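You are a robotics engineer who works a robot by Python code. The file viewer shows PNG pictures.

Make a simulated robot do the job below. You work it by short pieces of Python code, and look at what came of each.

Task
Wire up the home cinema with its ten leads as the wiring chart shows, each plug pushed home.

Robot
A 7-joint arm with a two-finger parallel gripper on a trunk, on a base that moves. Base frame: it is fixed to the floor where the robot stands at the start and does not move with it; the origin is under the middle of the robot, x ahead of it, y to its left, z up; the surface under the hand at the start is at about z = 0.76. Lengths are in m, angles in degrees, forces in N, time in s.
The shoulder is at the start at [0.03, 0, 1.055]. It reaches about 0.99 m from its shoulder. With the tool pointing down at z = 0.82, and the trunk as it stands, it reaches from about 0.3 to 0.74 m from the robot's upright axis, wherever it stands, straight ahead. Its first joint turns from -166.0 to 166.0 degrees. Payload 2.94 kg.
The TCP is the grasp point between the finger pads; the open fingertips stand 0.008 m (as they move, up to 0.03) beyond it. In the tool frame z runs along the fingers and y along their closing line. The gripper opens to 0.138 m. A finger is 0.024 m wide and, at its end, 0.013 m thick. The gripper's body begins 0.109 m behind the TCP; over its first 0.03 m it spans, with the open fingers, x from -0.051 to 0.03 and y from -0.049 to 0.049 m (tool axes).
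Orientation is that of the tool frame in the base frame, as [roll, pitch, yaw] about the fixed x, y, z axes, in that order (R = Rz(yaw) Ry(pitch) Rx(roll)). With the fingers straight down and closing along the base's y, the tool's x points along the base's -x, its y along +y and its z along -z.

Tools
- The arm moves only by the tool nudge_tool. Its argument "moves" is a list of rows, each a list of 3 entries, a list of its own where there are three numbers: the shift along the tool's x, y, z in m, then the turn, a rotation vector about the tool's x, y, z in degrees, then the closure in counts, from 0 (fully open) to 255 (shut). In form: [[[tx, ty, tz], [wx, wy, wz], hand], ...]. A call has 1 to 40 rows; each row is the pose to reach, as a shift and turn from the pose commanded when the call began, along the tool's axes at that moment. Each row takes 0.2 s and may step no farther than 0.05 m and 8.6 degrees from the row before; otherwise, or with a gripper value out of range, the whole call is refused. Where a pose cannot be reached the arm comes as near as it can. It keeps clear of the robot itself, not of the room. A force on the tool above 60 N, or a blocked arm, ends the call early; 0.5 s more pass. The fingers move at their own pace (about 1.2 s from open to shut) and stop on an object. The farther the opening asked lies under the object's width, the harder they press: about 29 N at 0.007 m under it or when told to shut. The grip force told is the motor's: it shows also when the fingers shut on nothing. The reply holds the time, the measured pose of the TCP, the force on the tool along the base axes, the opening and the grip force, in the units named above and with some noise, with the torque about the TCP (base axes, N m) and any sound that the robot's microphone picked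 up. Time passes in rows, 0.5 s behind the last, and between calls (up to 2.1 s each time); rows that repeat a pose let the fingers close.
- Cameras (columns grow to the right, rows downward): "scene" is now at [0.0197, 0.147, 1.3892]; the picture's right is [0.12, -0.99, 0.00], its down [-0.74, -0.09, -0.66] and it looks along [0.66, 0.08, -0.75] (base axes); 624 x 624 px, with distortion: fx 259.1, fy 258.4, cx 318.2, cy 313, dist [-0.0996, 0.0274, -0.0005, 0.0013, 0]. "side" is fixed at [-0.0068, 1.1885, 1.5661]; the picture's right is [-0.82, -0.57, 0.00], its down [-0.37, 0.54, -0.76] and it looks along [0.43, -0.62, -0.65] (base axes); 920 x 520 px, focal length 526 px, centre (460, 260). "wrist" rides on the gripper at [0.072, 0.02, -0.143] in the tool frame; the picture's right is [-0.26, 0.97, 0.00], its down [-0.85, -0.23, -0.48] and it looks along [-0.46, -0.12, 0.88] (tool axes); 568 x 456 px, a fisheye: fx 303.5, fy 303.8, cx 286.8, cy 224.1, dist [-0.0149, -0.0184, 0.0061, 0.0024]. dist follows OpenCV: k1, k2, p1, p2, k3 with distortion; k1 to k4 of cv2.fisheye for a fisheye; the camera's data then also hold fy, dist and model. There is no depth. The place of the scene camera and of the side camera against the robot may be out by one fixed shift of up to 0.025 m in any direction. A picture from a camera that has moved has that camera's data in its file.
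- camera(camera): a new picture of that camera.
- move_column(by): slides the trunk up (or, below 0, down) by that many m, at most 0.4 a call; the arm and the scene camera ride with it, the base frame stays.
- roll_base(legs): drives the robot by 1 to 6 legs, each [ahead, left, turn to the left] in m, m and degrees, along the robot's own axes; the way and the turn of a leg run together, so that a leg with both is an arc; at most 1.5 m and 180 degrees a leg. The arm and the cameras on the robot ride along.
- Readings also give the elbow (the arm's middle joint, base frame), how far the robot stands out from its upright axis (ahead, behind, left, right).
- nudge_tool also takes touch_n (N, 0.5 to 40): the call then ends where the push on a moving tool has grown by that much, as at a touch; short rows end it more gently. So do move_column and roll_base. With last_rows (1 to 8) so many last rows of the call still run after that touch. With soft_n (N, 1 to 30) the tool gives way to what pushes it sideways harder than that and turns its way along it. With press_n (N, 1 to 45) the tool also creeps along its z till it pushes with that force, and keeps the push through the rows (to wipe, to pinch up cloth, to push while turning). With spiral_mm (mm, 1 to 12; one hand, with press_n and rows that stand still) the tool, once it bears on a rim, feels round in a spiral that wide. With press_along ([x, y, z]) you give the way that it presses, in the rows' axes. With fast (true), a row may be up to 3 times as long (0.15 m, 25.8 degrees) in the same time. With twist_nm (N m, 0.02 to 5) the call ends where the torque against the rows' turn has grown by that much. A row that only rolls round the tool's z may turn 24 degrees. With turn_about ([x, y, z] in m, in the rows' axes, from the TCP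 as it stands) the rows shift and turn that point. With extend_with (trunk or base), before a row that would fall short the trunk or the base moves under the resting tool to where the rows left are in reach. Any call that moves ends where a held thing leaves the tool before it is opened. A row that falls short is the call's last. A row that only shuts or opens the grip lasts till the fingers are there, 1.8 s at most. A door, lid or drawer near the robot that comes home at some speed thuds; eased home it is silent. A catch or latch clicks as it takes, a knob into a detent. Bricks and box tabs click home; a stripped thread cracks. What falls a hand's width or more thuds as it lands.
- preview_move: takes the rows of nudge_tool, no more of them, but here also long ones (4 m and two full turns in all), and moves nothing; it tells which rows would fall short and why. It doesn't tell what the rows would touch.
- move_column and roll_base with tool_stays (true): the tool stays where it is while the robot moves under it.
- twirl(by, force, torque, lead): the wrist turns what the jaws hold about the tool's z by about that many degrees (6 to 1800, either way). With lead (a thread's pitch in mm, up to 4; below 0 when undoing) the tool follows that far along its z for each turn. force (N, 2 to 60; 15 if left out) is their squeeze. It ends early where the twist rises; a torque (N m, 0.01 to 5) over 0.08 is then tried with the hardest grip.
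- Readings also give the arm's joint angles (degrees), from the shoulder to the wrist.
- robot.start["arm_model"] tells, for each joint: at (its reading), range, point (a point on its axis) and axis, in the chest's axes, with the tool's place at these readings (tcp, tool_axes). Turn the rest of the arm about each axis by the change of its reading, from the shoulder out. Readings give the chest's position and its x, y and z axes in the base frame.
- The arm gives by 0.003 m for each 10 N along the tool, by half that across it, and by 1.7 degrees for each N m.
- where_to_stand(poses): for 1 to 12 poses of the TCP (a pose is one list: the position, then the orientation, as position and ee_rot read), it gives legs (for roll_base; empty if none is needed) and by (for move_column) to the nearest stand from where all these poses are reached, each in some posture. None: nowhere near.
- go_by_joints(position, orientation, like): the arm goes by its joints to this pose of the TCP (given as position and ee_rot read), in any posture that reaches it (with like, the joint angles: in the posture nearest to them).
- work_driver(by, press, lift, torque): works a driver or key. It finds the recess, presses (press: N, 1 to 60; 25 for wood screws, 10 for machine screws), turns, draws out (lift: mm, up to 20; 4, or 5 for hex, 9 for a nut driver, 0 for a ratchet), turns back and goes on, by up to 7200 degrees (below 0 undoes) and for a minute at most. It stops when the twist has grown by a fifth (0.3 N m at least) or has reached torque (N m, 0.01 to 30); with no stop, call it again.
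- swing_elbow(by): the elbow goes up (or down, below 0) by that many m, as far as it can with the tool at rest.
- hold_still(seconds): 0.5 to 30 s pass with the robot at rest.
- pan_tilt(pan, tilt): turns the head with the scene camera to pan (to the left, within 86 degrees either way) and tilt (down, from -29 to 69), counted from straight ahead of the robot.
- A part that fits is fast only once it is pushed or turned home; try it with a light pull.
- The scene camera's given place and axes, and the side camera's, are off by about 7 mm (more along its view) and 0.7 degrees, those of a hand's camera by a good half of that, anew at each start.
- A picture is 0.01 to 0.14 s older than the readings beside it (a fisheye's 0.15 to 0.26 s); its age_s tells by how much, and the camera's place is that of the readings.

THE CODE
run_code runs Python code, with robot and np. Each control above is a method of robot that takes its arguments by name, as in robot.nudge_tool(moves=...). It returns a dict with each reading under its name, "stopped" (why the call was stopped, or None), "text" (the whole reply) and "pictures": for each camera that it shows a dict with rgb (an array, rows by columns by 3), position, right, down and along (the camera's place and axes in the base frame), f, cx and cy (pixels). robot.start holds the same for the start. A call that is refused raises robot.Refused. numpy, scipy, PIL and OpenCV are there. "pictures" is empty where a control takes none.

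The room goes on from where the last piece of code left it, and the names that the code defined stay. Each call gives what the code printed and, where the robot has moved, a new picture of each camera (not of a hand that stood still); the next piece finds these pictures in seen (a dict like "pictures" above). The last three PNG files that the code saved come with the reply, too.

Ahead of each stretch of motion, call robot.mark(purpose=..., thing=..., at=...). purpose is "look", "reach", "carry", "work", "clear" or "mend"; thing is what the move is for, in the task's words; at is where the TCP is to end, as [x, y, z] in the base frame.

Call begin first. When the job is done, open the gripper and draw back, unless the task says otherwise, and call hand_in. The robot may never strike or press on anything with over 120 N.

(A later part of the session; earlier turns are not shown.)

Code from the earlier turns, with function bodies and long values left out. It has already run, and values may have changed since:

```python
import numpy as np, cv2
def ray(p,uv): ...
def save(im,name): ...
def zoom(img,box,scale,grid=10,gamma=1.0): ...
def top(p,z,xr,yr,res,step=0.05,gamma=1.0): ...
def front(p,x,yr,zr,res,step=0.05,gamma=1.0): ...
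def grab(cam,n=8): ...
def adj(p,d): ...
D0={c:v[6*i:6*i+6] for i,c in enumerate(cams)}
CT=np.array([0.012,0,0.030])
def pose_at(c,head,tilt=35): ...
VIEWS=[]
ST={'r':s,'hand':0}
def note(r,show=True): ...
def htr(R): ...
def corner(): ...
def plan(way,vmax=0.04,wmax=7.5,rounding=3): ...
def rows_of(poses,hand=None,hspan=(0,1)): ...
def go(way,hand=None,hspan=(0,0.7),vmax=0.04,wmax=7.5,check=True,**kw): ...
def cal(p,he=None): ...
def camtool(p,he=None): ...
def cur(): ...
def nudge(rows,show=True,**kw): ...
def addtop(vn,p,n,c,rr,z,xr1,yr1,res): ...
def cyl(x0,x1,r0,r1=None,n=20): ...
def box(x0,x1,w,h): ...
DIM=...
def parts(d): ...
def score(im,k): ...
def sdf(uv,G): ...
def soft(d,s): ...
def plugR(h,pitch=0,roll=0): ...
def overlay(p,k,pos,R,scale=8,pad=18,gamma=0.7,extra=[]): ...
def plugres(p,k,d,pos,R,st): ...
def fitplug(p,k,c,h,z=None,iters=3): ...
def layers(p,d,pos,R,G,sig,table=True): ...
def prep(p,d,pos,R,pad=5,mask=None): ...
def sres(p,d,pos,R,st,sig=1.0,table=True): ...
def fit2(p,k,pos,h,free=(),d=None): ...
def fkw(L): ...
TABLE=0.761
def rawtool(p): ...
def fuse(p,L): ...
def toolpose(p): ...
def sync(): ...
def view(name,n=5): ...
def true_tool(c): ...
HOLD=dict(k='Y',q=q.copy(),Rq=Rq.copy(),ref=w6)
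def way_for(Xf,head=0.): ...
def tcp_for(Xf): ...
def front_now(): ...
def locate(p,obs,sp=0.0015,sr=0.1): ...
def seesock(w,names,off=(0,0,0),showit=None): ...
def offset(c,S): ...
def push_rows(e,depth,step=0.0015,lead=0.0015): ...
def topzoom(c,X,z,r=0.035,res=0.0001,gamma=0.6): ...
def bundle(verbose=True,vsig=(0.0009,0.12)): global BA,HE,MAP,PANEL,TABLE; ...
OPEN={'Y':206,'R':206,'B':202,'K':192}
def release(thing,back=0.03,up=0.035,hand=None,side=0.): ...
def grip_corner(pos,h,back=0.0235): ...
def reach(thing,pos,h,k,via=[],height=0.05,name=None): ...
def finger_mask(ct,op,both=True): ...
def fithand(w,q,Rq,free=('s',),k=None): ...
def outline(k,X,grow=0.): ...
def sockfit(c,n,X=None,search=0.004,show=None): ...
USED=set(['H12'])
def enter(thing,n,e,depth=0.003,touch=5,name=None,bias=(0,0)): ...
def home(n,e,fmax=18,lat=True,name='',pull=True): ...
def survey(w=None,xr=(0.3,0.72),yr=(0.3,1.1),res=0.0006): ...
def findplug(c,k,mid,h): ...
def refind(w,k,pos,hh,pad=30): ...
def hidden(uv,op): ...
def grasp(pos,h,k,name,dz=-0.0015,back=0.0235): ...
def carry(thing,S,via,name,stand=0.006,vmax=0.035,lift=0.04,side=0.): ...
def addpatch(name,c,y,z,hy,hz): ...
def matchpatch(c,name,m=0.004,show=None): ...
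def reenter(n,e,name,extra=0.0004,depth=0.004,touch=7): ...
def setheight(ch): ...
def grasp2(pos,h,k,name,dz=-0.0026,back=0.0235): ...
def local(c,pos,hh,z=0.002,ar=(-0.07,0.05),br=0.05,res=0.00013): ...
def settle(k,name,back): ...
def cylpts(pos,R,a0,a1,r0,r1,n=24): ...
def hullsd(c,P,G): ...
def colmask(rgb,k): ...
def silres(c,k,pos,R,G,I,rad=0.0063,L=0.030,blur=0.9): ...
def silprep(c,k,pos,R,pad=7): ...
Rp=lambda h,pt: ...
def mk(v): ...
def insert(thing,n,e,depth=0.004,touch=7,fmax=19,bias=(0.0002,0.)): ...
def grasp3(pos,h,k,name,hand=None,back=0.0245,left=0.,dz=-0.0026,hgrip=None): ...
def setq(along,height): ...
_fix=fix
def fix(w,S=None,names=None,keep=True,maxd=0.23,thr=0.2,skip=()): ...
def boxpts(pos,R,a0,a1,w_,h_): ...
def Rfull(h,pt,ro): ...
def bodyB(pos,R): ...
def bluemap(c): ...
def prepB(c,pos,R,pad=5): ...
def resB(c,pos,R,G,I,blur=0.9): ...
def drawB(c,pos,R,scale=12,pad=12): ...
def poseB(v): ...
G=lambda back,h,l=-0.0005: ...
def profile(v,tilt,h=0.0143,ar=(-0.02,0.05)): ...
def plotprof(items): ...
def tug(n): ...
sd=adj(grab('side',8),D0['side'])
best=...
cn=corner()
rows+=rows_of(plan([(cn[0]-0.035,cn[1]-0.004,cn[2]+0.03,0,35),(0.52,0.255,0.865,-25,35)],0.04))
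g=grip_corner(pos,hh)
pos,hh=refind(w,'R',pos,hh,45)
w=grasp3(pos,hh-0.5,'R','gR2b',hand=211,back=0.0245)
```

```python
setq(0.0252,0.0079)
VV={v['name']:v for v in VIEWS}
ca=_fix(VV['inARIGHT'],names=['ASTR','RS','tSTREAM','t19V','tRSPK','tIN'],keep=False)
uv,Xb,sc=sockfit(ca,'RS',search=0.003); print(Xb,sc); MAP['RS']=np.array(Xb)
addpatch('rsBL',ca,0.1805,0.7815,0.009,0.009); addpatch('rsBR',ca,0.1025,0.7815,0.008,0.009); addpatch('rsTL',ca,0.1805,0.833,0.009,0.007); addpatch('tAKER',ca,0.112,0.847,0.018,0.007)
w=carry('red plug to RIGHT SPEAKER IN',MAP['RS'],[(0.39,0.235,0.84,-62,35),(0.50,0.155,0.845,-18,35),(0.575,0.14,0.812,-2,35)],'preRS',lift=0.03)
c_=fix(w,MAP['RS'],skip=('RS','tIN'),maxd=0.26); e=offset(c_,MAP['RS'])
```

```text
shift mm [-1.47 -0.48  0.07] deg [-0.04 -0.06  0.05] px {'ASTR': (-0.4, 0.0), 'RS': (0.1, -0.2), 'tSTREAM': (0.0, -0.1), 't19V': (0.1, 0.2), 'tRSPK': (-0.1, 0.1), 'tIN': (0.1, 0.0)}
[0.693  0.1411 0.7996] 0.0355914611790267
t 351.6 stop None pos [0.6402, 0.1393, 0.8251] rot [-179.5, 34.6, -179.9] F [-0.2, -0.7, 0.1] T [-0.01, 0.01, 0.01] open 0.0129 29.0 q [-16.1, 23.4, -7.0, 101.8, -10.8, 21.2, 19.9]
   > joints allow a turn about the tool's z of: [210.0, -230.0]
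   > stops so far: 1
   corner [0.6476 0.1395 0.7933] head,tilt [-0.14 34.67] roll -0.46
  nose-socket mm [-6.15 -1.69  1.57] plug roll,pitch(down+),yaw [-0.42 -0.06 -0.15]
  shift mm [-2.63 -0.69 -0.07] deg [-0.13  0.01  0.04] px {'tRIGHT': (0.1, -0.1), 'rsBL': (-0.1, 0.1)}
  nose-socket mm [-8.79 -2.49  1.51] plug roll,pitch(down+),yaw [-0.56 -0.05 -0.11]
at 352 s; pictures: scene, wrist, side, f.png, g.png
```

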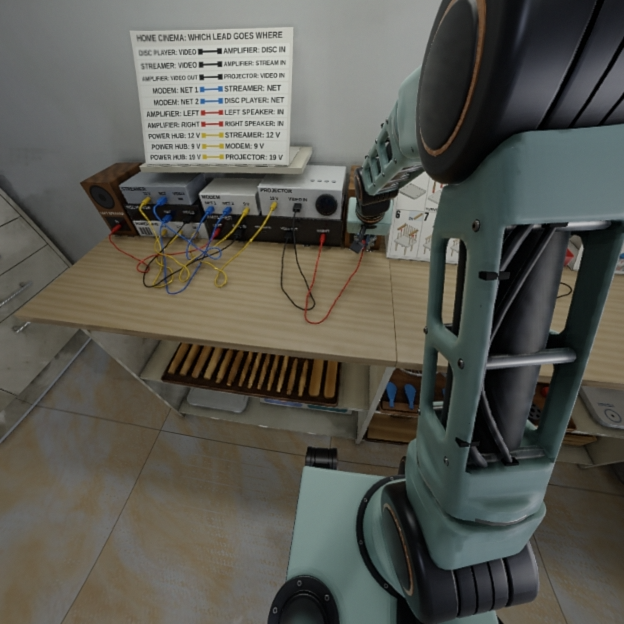

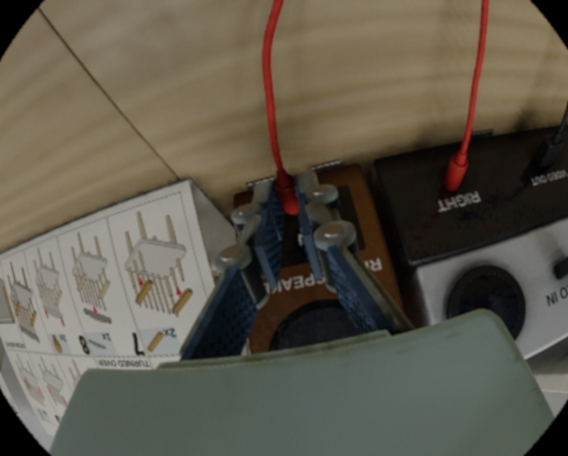

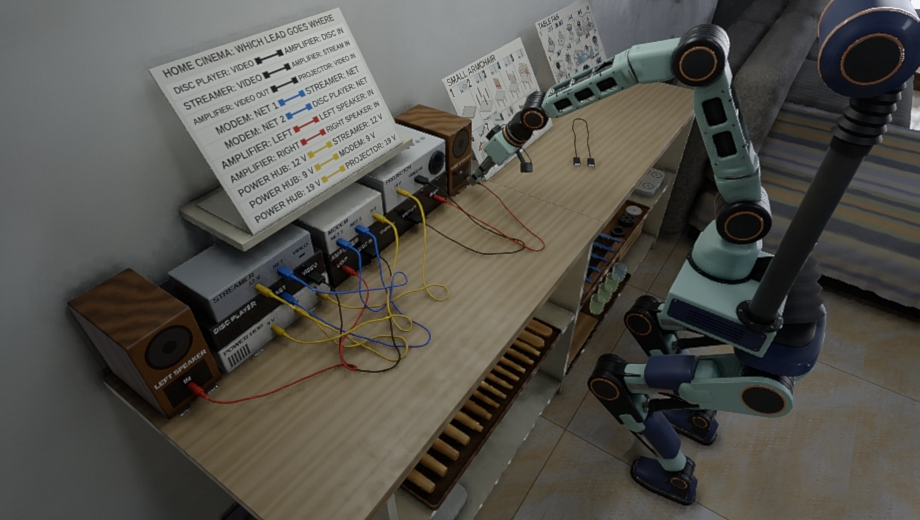

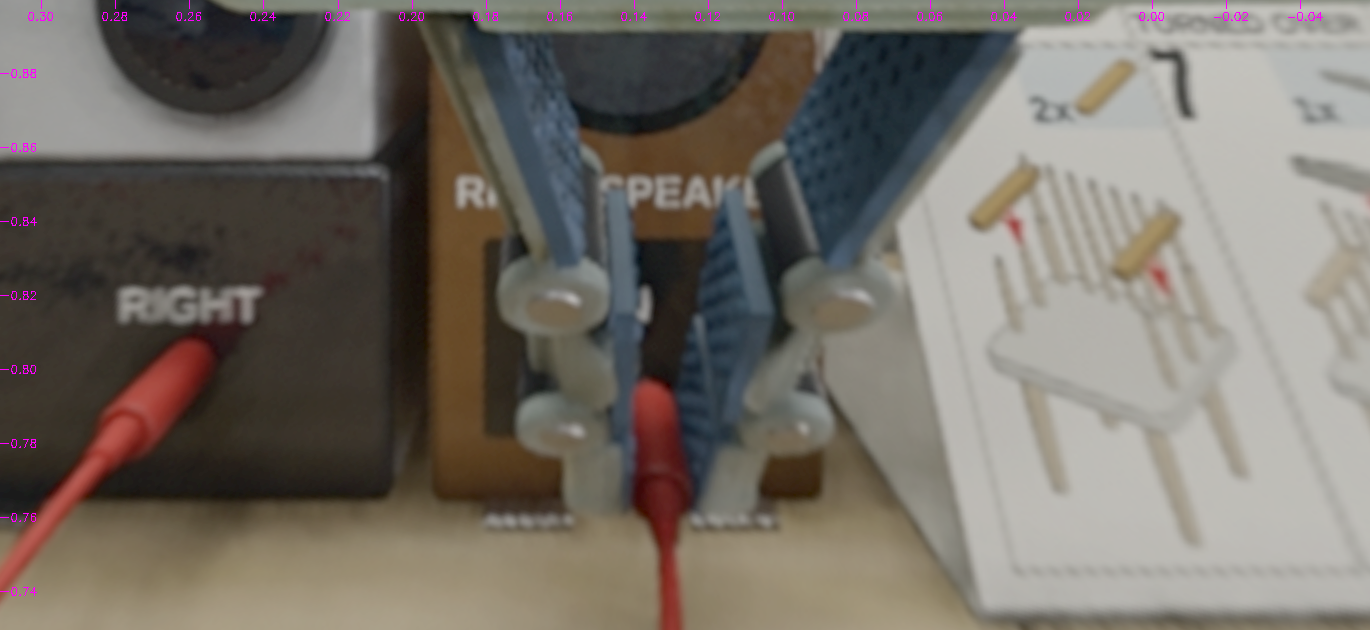

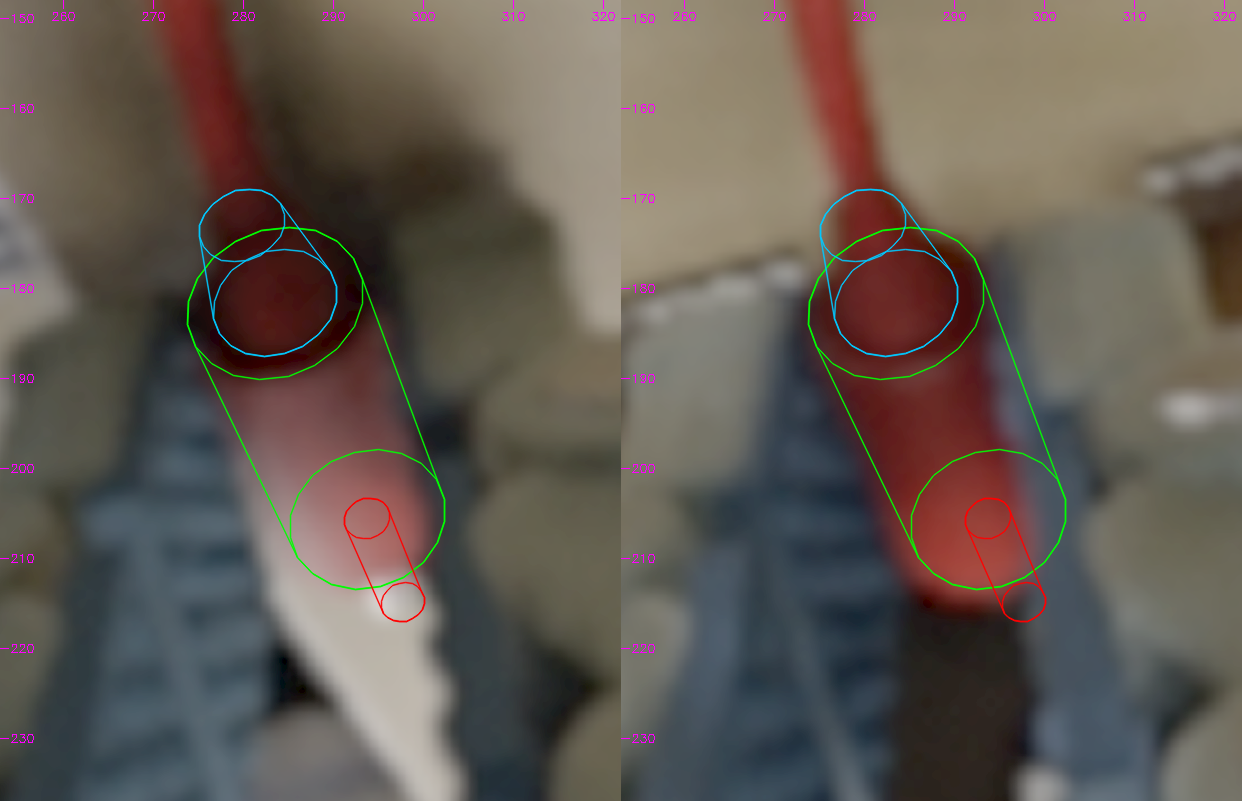

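```python
addpatch('tPEA',ca,0.1325,0.847,0.0105,0.0065); addpatch('tR',ca,0.186,0.845,0.006,0.0075)
NAMES={'RS':['tRIGHT','rsBL','tPEA','tR','tVOUT']}
def fix(w,S=None,names=None,keep=True,maxd=0.23,thr=0.2,skip=()):
    lab={'M9':'t9V','MN1':'tNET1','SNET':'tSNET','SVID':'tSVID','ASTR':'tSTREAM','ARIGHT':'tRIGHT'}
    for n in NAMES:
        if names is None and S is not None and np.allclose(S,MAP[n]): names=NAMES[n]
    return _fix(w,S,names,keep,maxd,thr,tuple(skip)+tuple(lab[n] for n in skip if n in lab))
c_=fix(w,MAP['RS'],keep=False); e=offset(c_,MAP['RS'])
```

```text
shift mm [-1.53 -0.21 -0.5 ] deg [-0.14  0.04  0.05] px {'tRIGHT': (0.1, -0.0), 'rsBL': (-0.6, 0.1), 'tPEA': (0.1, -0.0)}
  nose-socket mm [-7.73 -1.99  1.  ] plug roll,pitch(down+),yaw [-0.56 -0.02 -0.1 ]
at 352 s; pictures: none, as the robot has not moved
```

```python
NAMES['RS']=['tRIGHT','tPEA','tR','tVOUT']
c_=fix(w,MAP['RS'],keep=False); e=offset(c_,MAP['RS'])
r,e=insert('push the red plug home in RIGHT SPEAKER IN','RS',e,bias=(0.0,0.0))
print(USED)
```

```text
shift mm [-1.55 -0.14 -0.47] deg [-0.1   0.05  0.04] px {'tRIGHT': (-0.0, -0.1), 'tPEA': (-0.0, 0.0)}
  nose-socket mm [-7.78 -1.88  0.97] plug roll,pitch(down+),yaw [-0.52 -0.01 -0.11]
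  shift mm [-1.79 -1.06  0.72] deg [-0.15 -0.    0.01] px {'tRIGHT': (0.0, -0.1), 'tPEA': (-0.0, 0.1)}
  nose-socket mm [-4.54 -0.06  0.06] plug roll,pitch(down+),yaw [-0.54 -0.04 -0.18]
t 353.9 stop None pos [0.6528, 0.1423, 0.8241] rot [-179.5, 34.6, -180.0] F [-1.1, -0.2, 0.5] T [-0.03, 0.03, 0.03] open 0.0129 28.9 q [-15.7, 25.2, -6.6, 99.3, -10.4, 22.0, 19.6]
   > joints allow a turn about the tool's z of: [210.0, -230.0]
   > stops so far: 1
   corner [0.6592 0.1419 0.7914] head,tilt [-0.24 34.63] roll -0.47
  shift mm [-2.57 -0.   -0.57] deg [-0.1   0.05  0.05] px {'tRIGHT': (-0.0, -0.1), 'tPEA': (-0.0, 0.0)}
  nose-socket mm [ 2.77  0.7  -1.03] plug roll,pitch(down+),yaw [-0.53  0.02 -0.19]
t 356.1 stop None pos [0.6642, 0.1433, 0.8238] rot [-179.4, 33.6, -179.9] F [-16.7, 1.2, 2.7] T [0.0, 0.35, 0.02] open 0.0129 28.3 q [-14.1, 27.3, -5.3, 95.5, -9.4, 24.6, 18.0]
   > joints allow a turn about the tool's z of: [210.0, -230.0]
   > heard: snap
   > stops so far: 1
   corner [0.6699 0.141  0.792 ] head,tilt [-0.21 33.66] roll -0.49
  shift mm [-0.68  0.48 -0.78] deg [-0.01  0.04  0.03] px {'tRIGHT': (0.0, -0.0)}
  nose-socket mm [15.46  0.34 -1.32] plug roll,pitch(down+),yaw [-0.46  0.99 -0.18]
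t 356.9 stop None pos [0.6635, 0.1417, 0.8227] rot [-179.6, 34.7, -179.9] F [4.5, 0.6, -1.7] T [-0.02, -0.02, 0.04] open 0.0129 28.7 q [-14.8, 26.5, -6.0, 97.1, -9.9, 22.6, 18.7]
   > joints allow a turn about the tool's z of: [210.0, -230.0]
   > stops so far: 1
   corner [0.6703 0.1402 0.7915] head,tilt [-0.15 34.74] roll -0.40
  shift mm [-0.84  0.77 -0.76] deg [-0.    0.04  0.04] px {'tRIGHT': (0.0, -0.0)}
  nose-socket mm [15.61 -0.09 -1.07] plug roll,pitch(down+),yaw [-0.37 -0.1  -0.1 ]
{'DNET', 'P19', 'DVID', 'H12', 'AVOUT', 'MN2', 'ALEFT', 'H19', 'ARIGHT', 'H9', 'MN1', 'RS', 'ADISC', 'S12', 'PVID', 'SNET', 'LS', 'M9'}
at 357 s; pictures: scene, wrist, side, g.png
```

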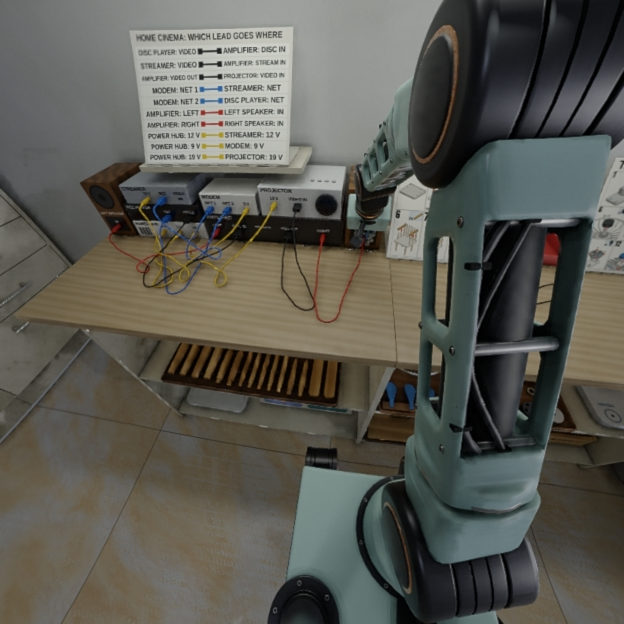

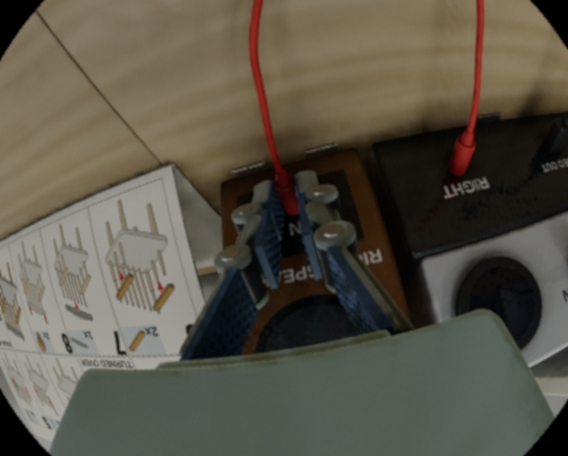

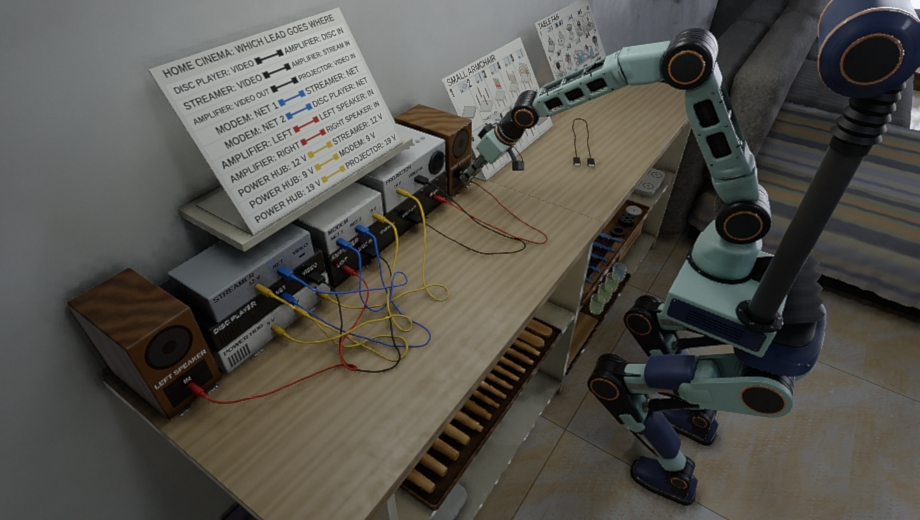

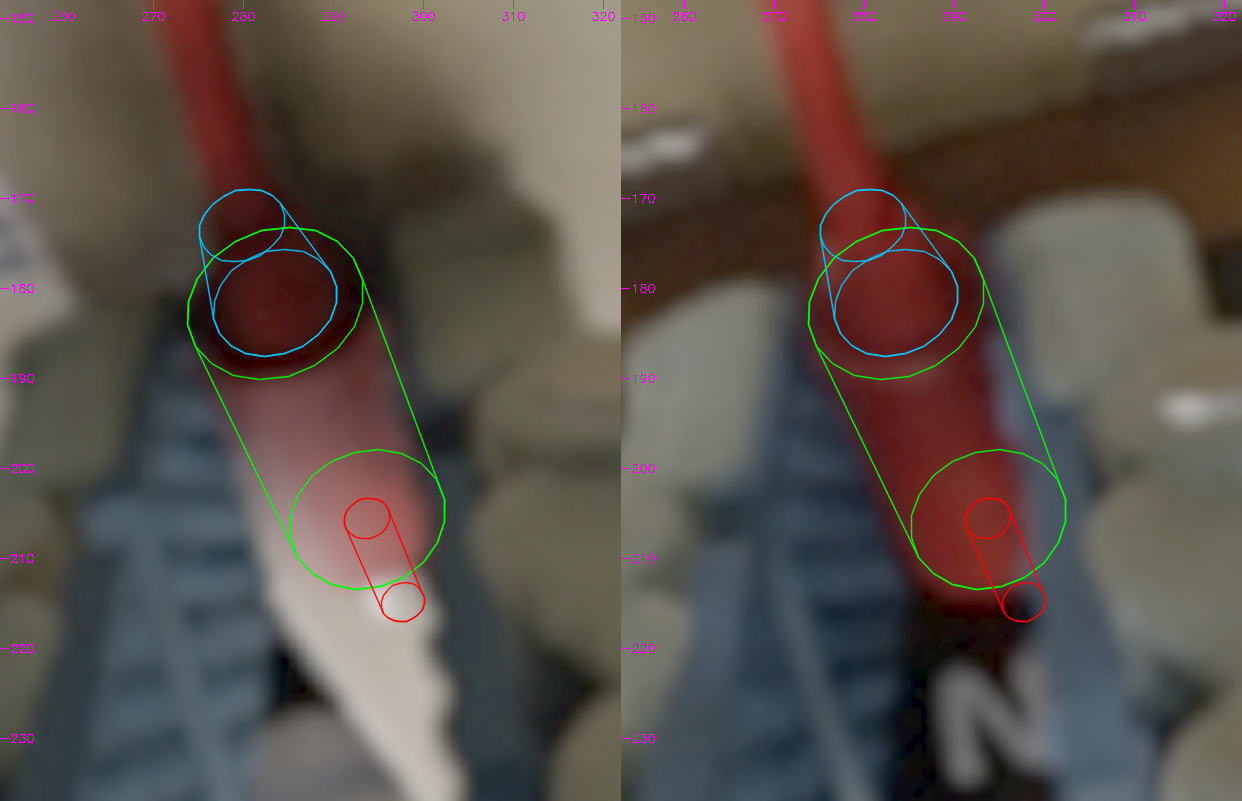

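```python
pos=np.array([0.4825,-0.1685,TABLE+0.0055]); hh=115.
sd=adj(grab('side',8),D0['side']); p_,h_=findplug(sd,'K',np.array([0.489,-0.183]),115); print(MAP['pK3a'],MAP['pK3b'])
r=release('red plug in RIGHT SPEAKER IN',back=0.035,up=0.03)
w=reach('plug of the black lead (STREAM IN)',pos,hh,'K',via=[(0.565,0.10,0.865,20,35),(0.51,-0.10,0.85,85,35)],name='preK3a',height=0.045)
pos,hh=refind(w,'K',pos,hh,45)
save(local(cal(w),pos,hh,0.011),'b.png')
```

```text
plug K [ 0.4787 -0.1608  0.7657] 119.0 rms 10.0
[ 0.4879 -0.1855  0.7662] [ 0.4503 -0.2036  0.7662]
t 359.0 stop None pos [0.6273, 0.1406, 0.8522] rot [179.9, 34.6, 179.8] F [-0.3, 0.3, 0.0] T [-0.04, -0.01, -0.03] open 0.0255 0.0 q [-15.8, 19.4, -6.3, 102.7, -10.2, 24.2, 19.2]
   > joints allow a turn about the tool's z of: [210.0, -230.0]
   > stops so far: 1
   corner [0.6341 0.1392 0.821 ] head,tilt [-0.18 34.67] roll 0.07
t 363.1 stop None pos [0.4932, -0.1946, 0.8374] rot [179.8, 35.0, -65.1] F [0.6, 0.2, 0.9] T [-0.04, 0.0, 0.05] open 0.0329 0.1 q [41.2, 56.4, 15.2, 42.7, 7.5, 110.8, -142.9]
   > joints allow a turn about the tool's z of: [320.0, -30.0]
   > stops so far: 1
   corner [ 0.4912 -0.1879  0.8061] head,tilt [114.95  35.02] roll 0.15
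  plug K [ 0.4855 -0.1701  0.7657] 116.1 rms 7.7
at 363 s; pictures: scene, wrist, side, a.png, b.png
```

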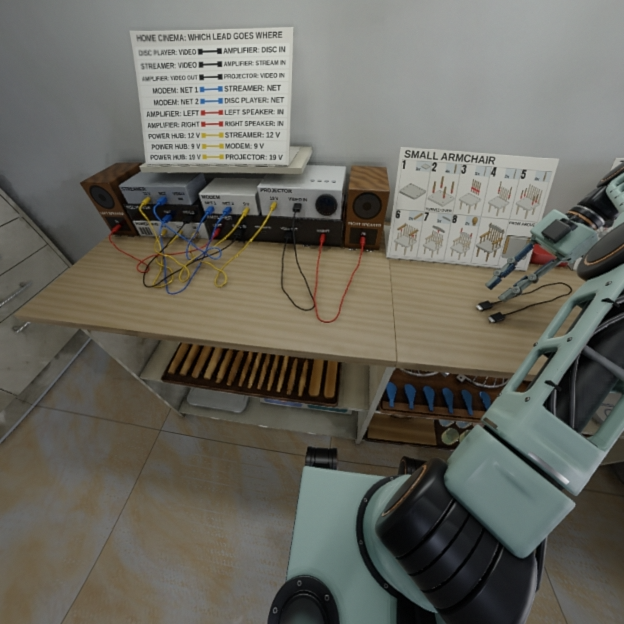

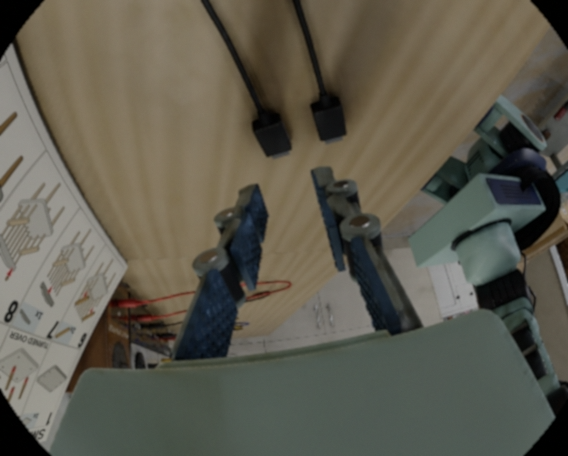

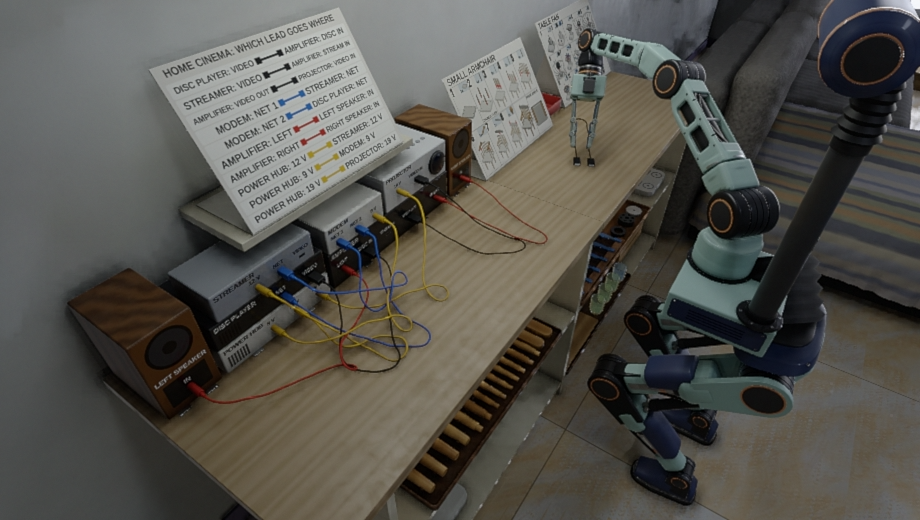

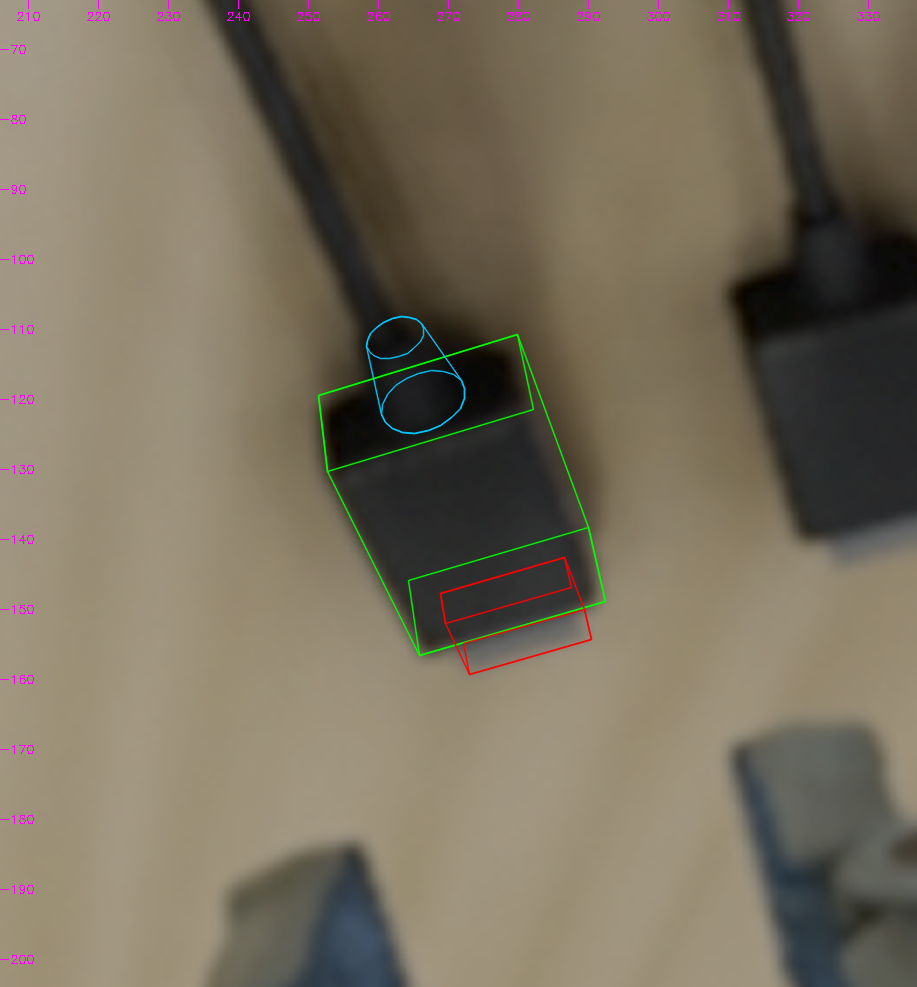

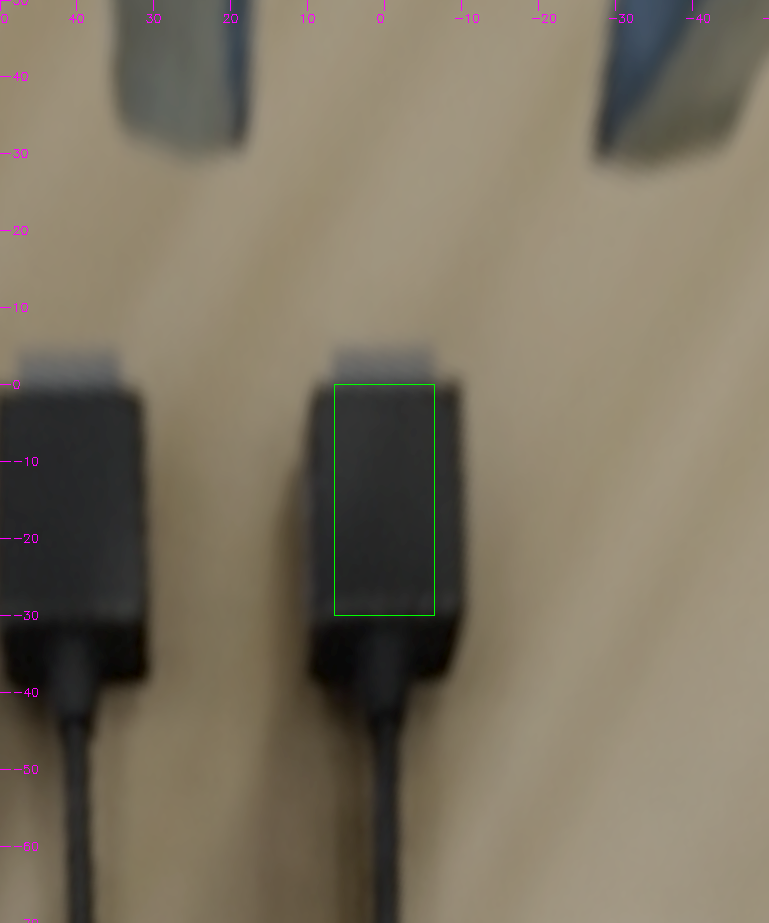

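```python
import inspect
w=grasp3(pos,hh,'K','gK3a',hand=201,back=0.0245)
print(ST['r']['text'])
print(corner(), htr(cur()[1]))
```

```text
t 365.0 stop None pos [0.4989, -0.1997, 0.7895] rot [179.9, 35.1, -63.9] F [-1.7, 0.4, 4.1] T [0.05, 0.06, 0.02] open 0.0209 28.9 q [41.0, 60.5, 15.1, 42.8, 6.1, 107.3, -145.4]
   > joints allow a turn about the tool's z of: [330.0, -30.0]
   > stops so far: 1
   corner [ 0.4962 -0.1922  0.759 ] head,tilt [116.19  35.15] roll -0.00
  in hand {'s': np.float64(0.81)} rms 8.3
  corner is 25.3 mm behind the front
  axis height 6.8 -> 6.9
clock: 365.0
position: [0.4989, -0.1997, 0.7895]
ee_rot: [179.9, 35.1, -63.9]
force: [-1.7, 0.4, 4.1]
torque: [0.05, 0.06, 0.02]
opening: 0.0209
grip_force: 28.9
joint angles: [41.0, 60.5, 15.1, 42.8, 6.1, 107.3, -145.4]
elbow: [0.2687, -0.1558, 1.0583]
joints allow a turn about the tool's z of: [330.0, -30.0]
trunk travel left (down, up): [-0.125, 0.329]
robot x, y, heading: [-0.0173, 0.052, 0.5]
stands out: [0.637, 0.283, 0.283, 0.452]
chest position: [-0.0157, 0.05, 0.9056]
chest axes: [[1.0, 0.0084, 0.0004], [-0.0084, 1.0, -0.0001], [-0.0004, 0.0001, 1.0]]
head pan, tilt: [6.9, 48.4]
stops so far: 1
[ 0.4962 -0.1922  0.759 ] (np.float64(116.18511019013086), np.float64(35.15011312126811))
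at 365 s; pictures: scene, wrist, side, g.png
```

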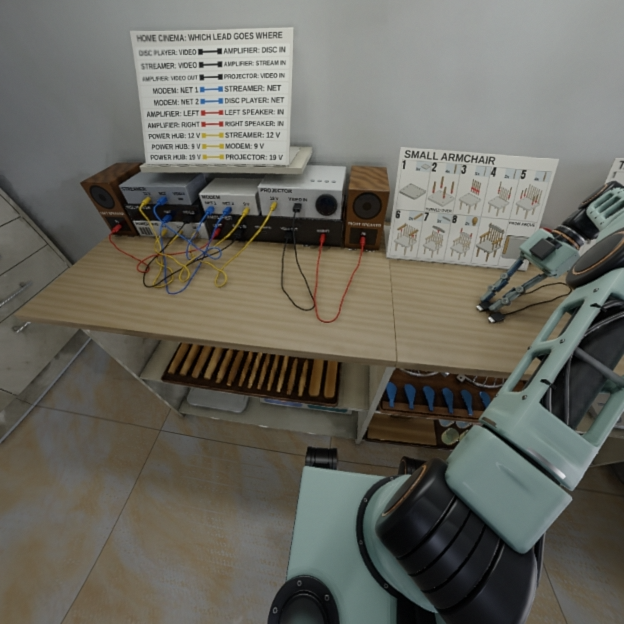

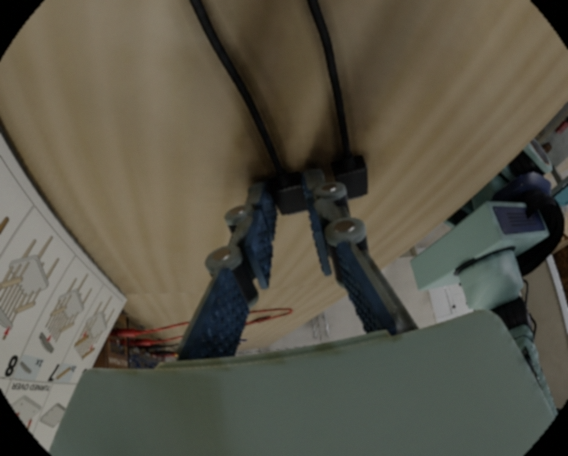

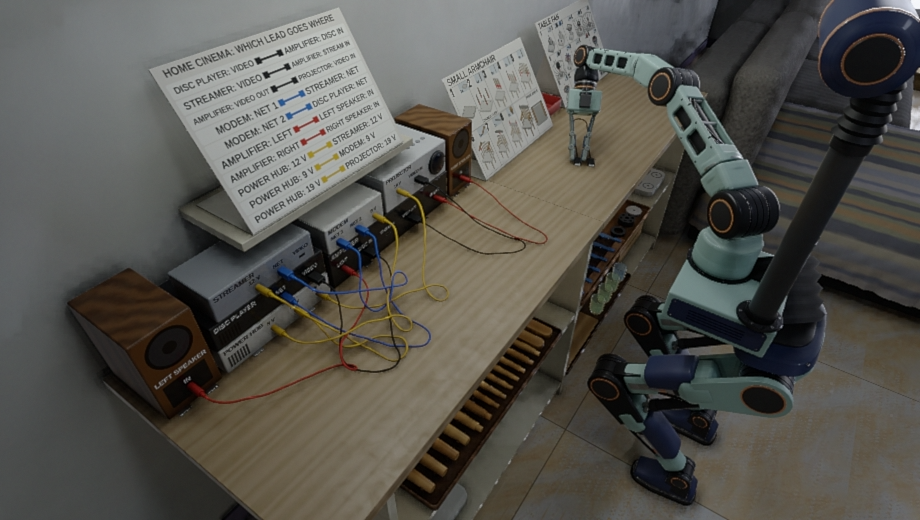

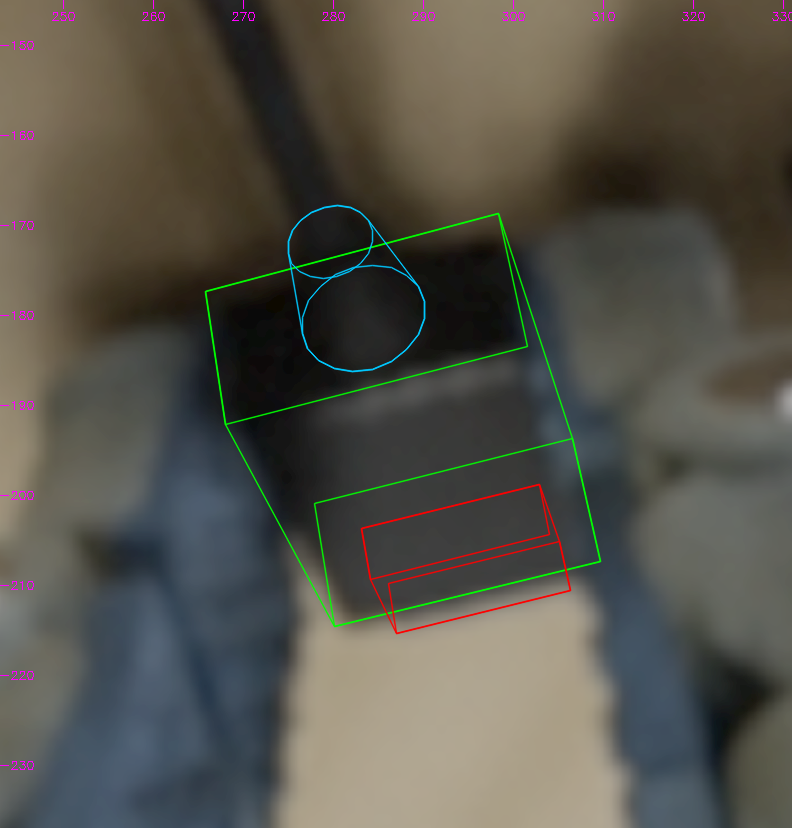

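```python
sd=adj(grab('side',8),D0['side']); sc=grab('scene',8)
save(zoom(sd['rgb'],(300,150,500,370),5,20,0.7),'a.png')
save(zoom(sc['rgb'],(130,180,340,330),5,20,0.7),'b.png')
print(MAP['ASTR'],MAP['SVID'],MAP['P19'],MAP['M9'])
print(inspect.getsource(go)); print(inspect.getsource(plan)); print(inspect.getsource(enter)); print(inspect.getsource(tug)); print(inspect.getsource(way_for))
```

```text
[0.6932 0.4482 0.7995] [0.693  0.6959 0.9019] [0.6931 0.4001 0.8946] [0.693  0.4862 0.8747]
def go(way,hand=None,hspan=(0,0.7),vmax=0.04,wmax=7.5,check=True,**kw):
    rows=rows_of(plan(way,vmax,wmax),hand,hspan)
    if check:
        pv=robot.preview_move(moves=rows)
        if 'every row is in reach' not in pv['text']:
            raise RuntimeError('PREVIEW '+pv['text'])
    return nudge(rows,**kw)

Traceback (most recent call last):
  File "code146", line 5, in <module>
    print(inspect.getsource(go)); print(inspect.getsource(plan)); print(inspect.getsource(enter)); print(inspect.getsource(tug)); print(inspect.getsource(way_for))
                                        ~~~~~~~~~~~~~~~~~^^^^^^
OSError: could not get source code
at 365 s; pictures: a.png, b.png
```

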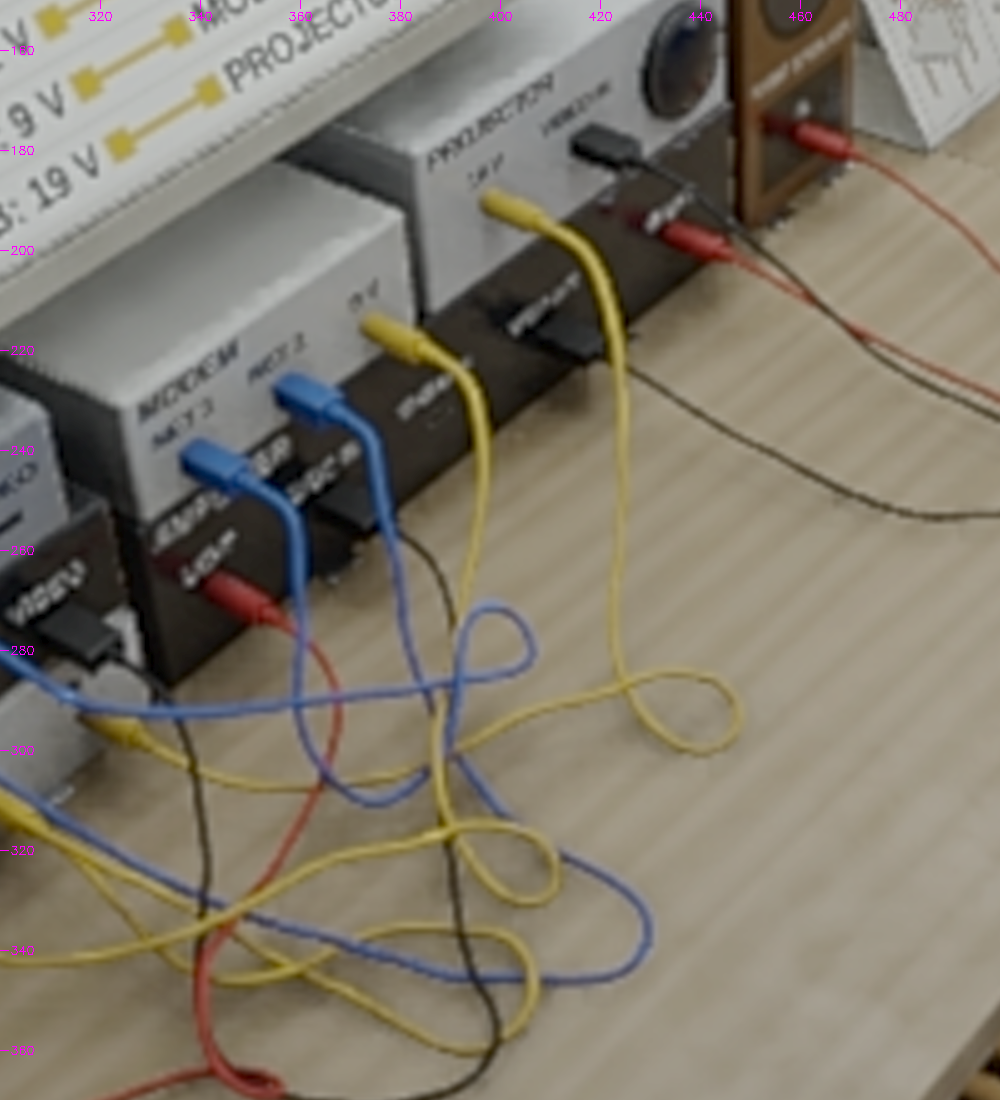

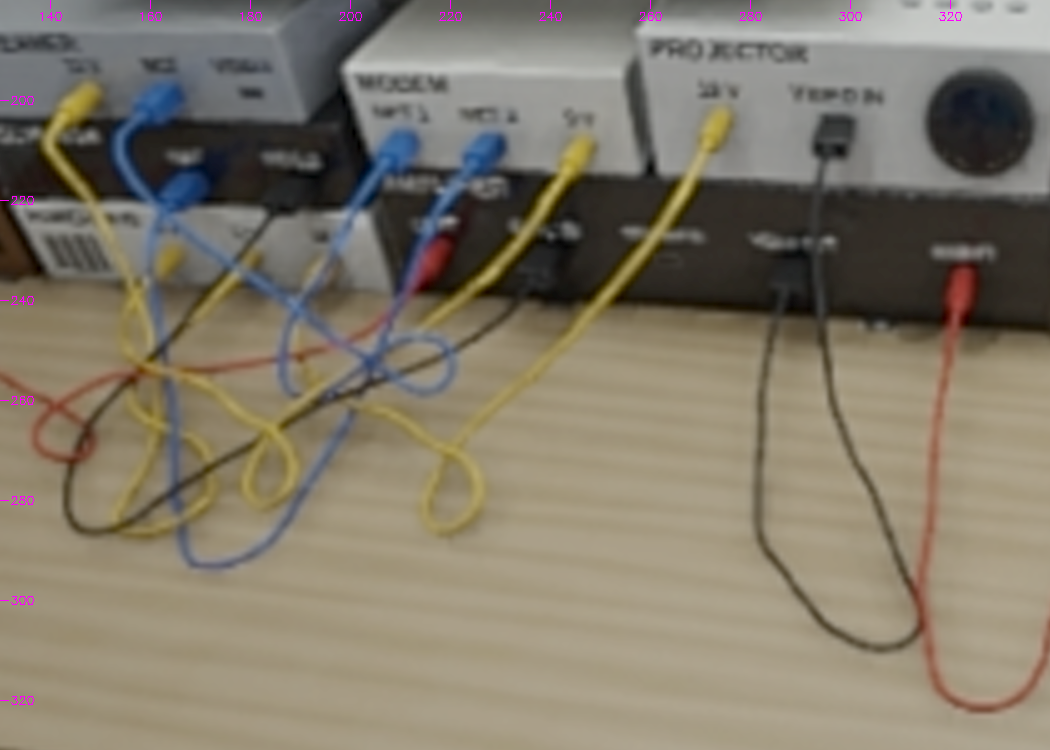

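```python
scA=adj(sc,D0['scene'])
def zp(box,s,pts): return np.array([[box[0]+x/s-0.5,box[1]+y/s-0.5] for x,y in pts])
def dens(P,n=20):
    return np.vstack([np.linspace(a,b,n,endpoint=False) for a,b in zip(P[:-1],P[1:])]+[P[-1:]])
def tricurve(A,B):
    B=dens(B); out=[]
    for a in A:
        da=np.array(ray(sd,a)).reshape(-1)[-3:]; best=None
        for b in B:
            db=np.array(ray(scA,b)).reshape(-1)[-3:]
            M=np.c_[da,-db]; t=np.linalg.lstsq(M,np.array(scA['position'])-np.array(sd['position']),rcond=None)[0]
            Pa=np.array(sd['position'])+t[0]*da; Pb=np.array(scA['position'])+t[1]*db
            d=np.linalg.norm(Pa-Pb)
            if best is None or d<best[0]: best=(d,(Pa+Pb)/2)
        print(np.round(best[1],3),round(best[0]*1e3,1))
bs=(300,150); bc=(130,180)
print('P19'); tricurve(zp(bs,5,[(495,203),(545,223),(590,255),(617,330),(622,430),(618,560),(622,680),(700,750),(740,710)]),zp(bc,5,[(720,122),(705,165),(675,220),(620,285),(540,370),(460,440),(428,500),(445,532),(480,505)]))
print('M9'); tricurve(zp(bs,5,[(372,326),(425,347),(470,385),(484,450),(465,600),(440,720),(445,830)]),zp(bc,5,[(582,150),(563,182),(530,235),(490,277),(420,330),(330,385),(275,425)]))
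print('SNET'); tricurve(zp(bs,5,[(0,657),(80,705),(200,713),(330,698),(440,685),(530,660)]),zp(bc,5,[(160,100),(125,125),(122,160),(160,210),(230,260),(300,305),(370,360),(430,392),(455,370)]))
```

```text
P19
[0.689 0.401 0.896] 0.8
[0.662 0.398 0.895] 0.5
[0.634 0.401 0.889] 0.7
[0.607 0.418 0.867] 0.3
[0.583 0.447 0.84 ] 1.4
[0.555 0.489 0.805] 0.2
[0.525 0.528 0.778] 0.7
[0.487 0.523 0.752] 0.1
[0.476 0.507 0.77 ] 0.0
M9
[0.69  0.488 0.876] 2.8
[0.661 0.486 0.876] 0.3
[0.633 0.49  0.87 ] 0.4
[0.613 0.506 0.853] 0.4
[0.584 0.559 0.818] 0.3
[0.56  0.606 0.797] 0.7
[0.528 0.643 0.781] 0.9
SNET
[0.638 0.751 0.902] 0.2
[0.618 0.736 0.877] 0.5
[0.606 0.691 0.843] 0.3
[0.59  0.637 0.817] 0.3
[0.568 0.595 0.804] 0.0
[0.553 0.555 0.796] 0.1
at 365 s; pictures: none, as the robot has not moved
```

```python
def carry2(thing,S,via,name,stand=0.006,vmax=0.03,dry=False):
    d=DIM[HOLD['k']]
    e_=way_for(S+[-d['nl']-stand,0,0])
    poses=plan(list(via)+[(e_[0]-0.009,e_[1],e_[2]+0.003)+tuple(e_[3:])],vmax,ease=False)
    P0,R0=poses[-1]
    poses+=[(P0+a,R0) for a in ([0.005,0,-0.0025],[0.008,0,-0.003],[0.009,0,-0.003])]
    rows=rows_of(poses); pv=robot.preview_move(moves=rows)
    print(len(rows),pv['text'][:300], np.round(e_,4))
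    if dry: return poses
    if 'every row is in reach' not in pv['text']: raise RuntimeError(pv['text'])
    robot.mark(purpose='carry',thing=thing,at=tcp_for(S))
    r=nudge(rows); w=view(name); c_=cal(w); offset(c_,S)
    save(front(c_,PANEL,(S[1]-0.2,S[1]+0.17),(S[2]-0.07,S[2]+0.1),0.00027,0.02,0.6),'f.png')
    save(np.hstack([overlay(camtool(w_),HOLD['k'],HOLD['q'],HOLD['Rq'],9,20,0.55) for w_ in (HOLD['ref'],w)]),'g.png')
    return w
c=corner()
via=[(c[0]+0.002,c[1],c[2]+0.028,114,33),(0.515,-0.11,0.815,92,29),(0.525,0.08,0.825,50,32),(0.52,0.27,0.84,15,35),(0.545,0.39,0.885,2,35),(0.59,0.446,0.885,0,35),(0.632,0.448,0.84,0,35)]
ps=carry2('black video lead',MAP['ASTR'],via,'cASTR',dry=True)
for p,R in ps: print(np.round(p+R@CT,3),np.round(htr(R),1))
```

```text
31 every row is in reach [ 0.6528  0.4482  0.7926  0.     35.1501 -0.0008]
[ 0.497 -0.192  0.772] [115.1  34.1]
[ 0.501 -0.178  0.79 ] [110.2  32.5]
[ 0.507 -0.151  0.801] [102.9  31. ]
[ 0.511 -0.122  0.808] [95.7 30.1]
[ 0.514 -0.093  0.813] [88.7 29.9]
[ 0.517 -0.064  0.817] [81.9 29.9]
[ 0.519 -0.034  0.819] [75.2 30.2]
[ 0.521 -0.004  0.821] [68.6 30.7]
[0.522 0.026 0.822] [62.2 31.1]
[0.523 0.056 0.824] [55.9 31.6]
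[0.523 0.085 0.826] [49.8 32.1]
[0.523 0.115 0.828] [43.9 32.6]
[0.523 0.145 0.83 ] [38.1 33. ]
[0.523 0.175 0.832] [32.6 33.5]
[0.522 0.204 0.835] [27.2 33.9]
[0.522 0.234 0.839] [22.1 34.3]
[0.524 0.263 0.844] [17.4 34.6]
[0.526 0.292 0.851] [13.2 34.9]
[0.531 0.321 0.859] [ 9.5 35. ]
[0.537 0.348 0.869] [ 6.6 35. ]
[0.545 0.375 0.878] [ 3.9 35. ]
[0.557 0.402 0.884] [ 1.8 35. ]
[0.574 0.426 0.884] [ 0.7 35. ]
[0.597 0.443 0.875] [ 0.1 35. ]
[0.618 0.447 0.855] [ 0. 35.]
[0.633 0.448 0.83 ] [ 0. 35.]
[0.641 0.448 0.807] [ 0.  35.1]
[0.644 0.448 0.796] [ 0.  35.2]
[0.649 0.448 0.793] [ 0.  35.2]
[0.652 0.448 0.793] [ 0.  35.2]
[0.653 0.448 0.793] [ 0.  35.2]
at 365 s; pictures: scene, wrist, side
```

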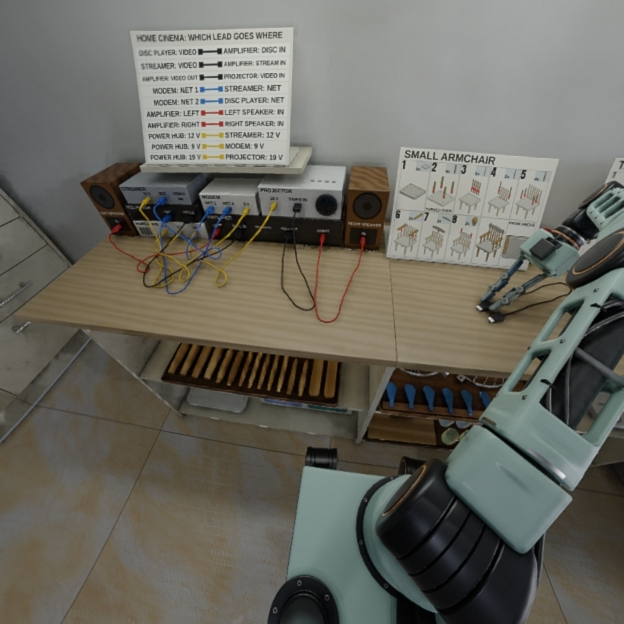

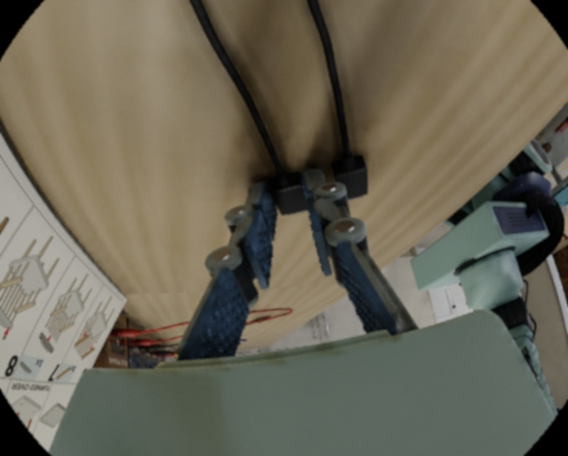

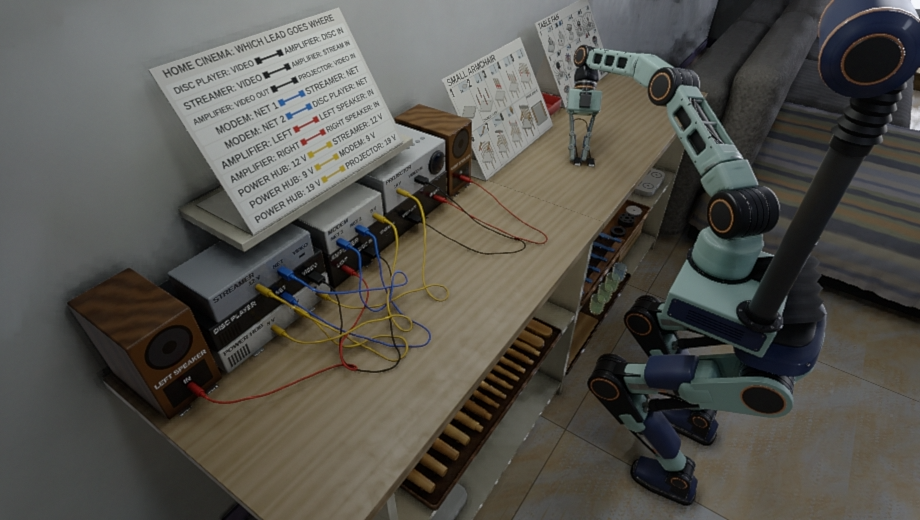

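```python
w=carry2('black video lead',MAP['ASTR'],via,'cASTR')
c_=fix(w,MAP['ASTR'],skip=('ASTR',)); e=offset(c_,MAP['ASTR'])
```

```text
31 every row is in reach [ 0.6528  0.4482  0.7926  0.     35.1501 -0.0008]
t 371.6 stop None pos [0.647, 0.4496, 0.8227] rot [180.0, 35.2, 180.0] F [0.6, 0.5, -0.4] T [-0.03, 0.02, 0.02] open 0.0209 28.7 q [-35.6, 45.5, 7.0, 64.9, -37.4, 47.4, 60.2]
   > joints allow a turn about the tool's z of: [150.0, -240.0]
   > stops so far: 1
   corner [0.6544 0.4483 0.7911] head,tilt [ 0.02 35.13] roll -0.03
  nose-socket mm [-4.39  0.18 -1.51] plug roll,pitch(down+),yaw [-0.03  0.02  0.02]
  shift mm [-1.67 -0.99 -0.31] deg [ 0.04  0.04 -0.12] px {'tRIGHT': (-0.0, -0.0), 'tNET1': (0.0, 0.0), 'tMODEM': (-0.0, -0.0)}
  nose-socket mm [-6.17 -1.12 -1.96] plug roll,pitch(down+),yaw [ 0.01  0.06 -0.1 ]
at 372 s; pictures: scene, wrist, side, f.png, g.png
```

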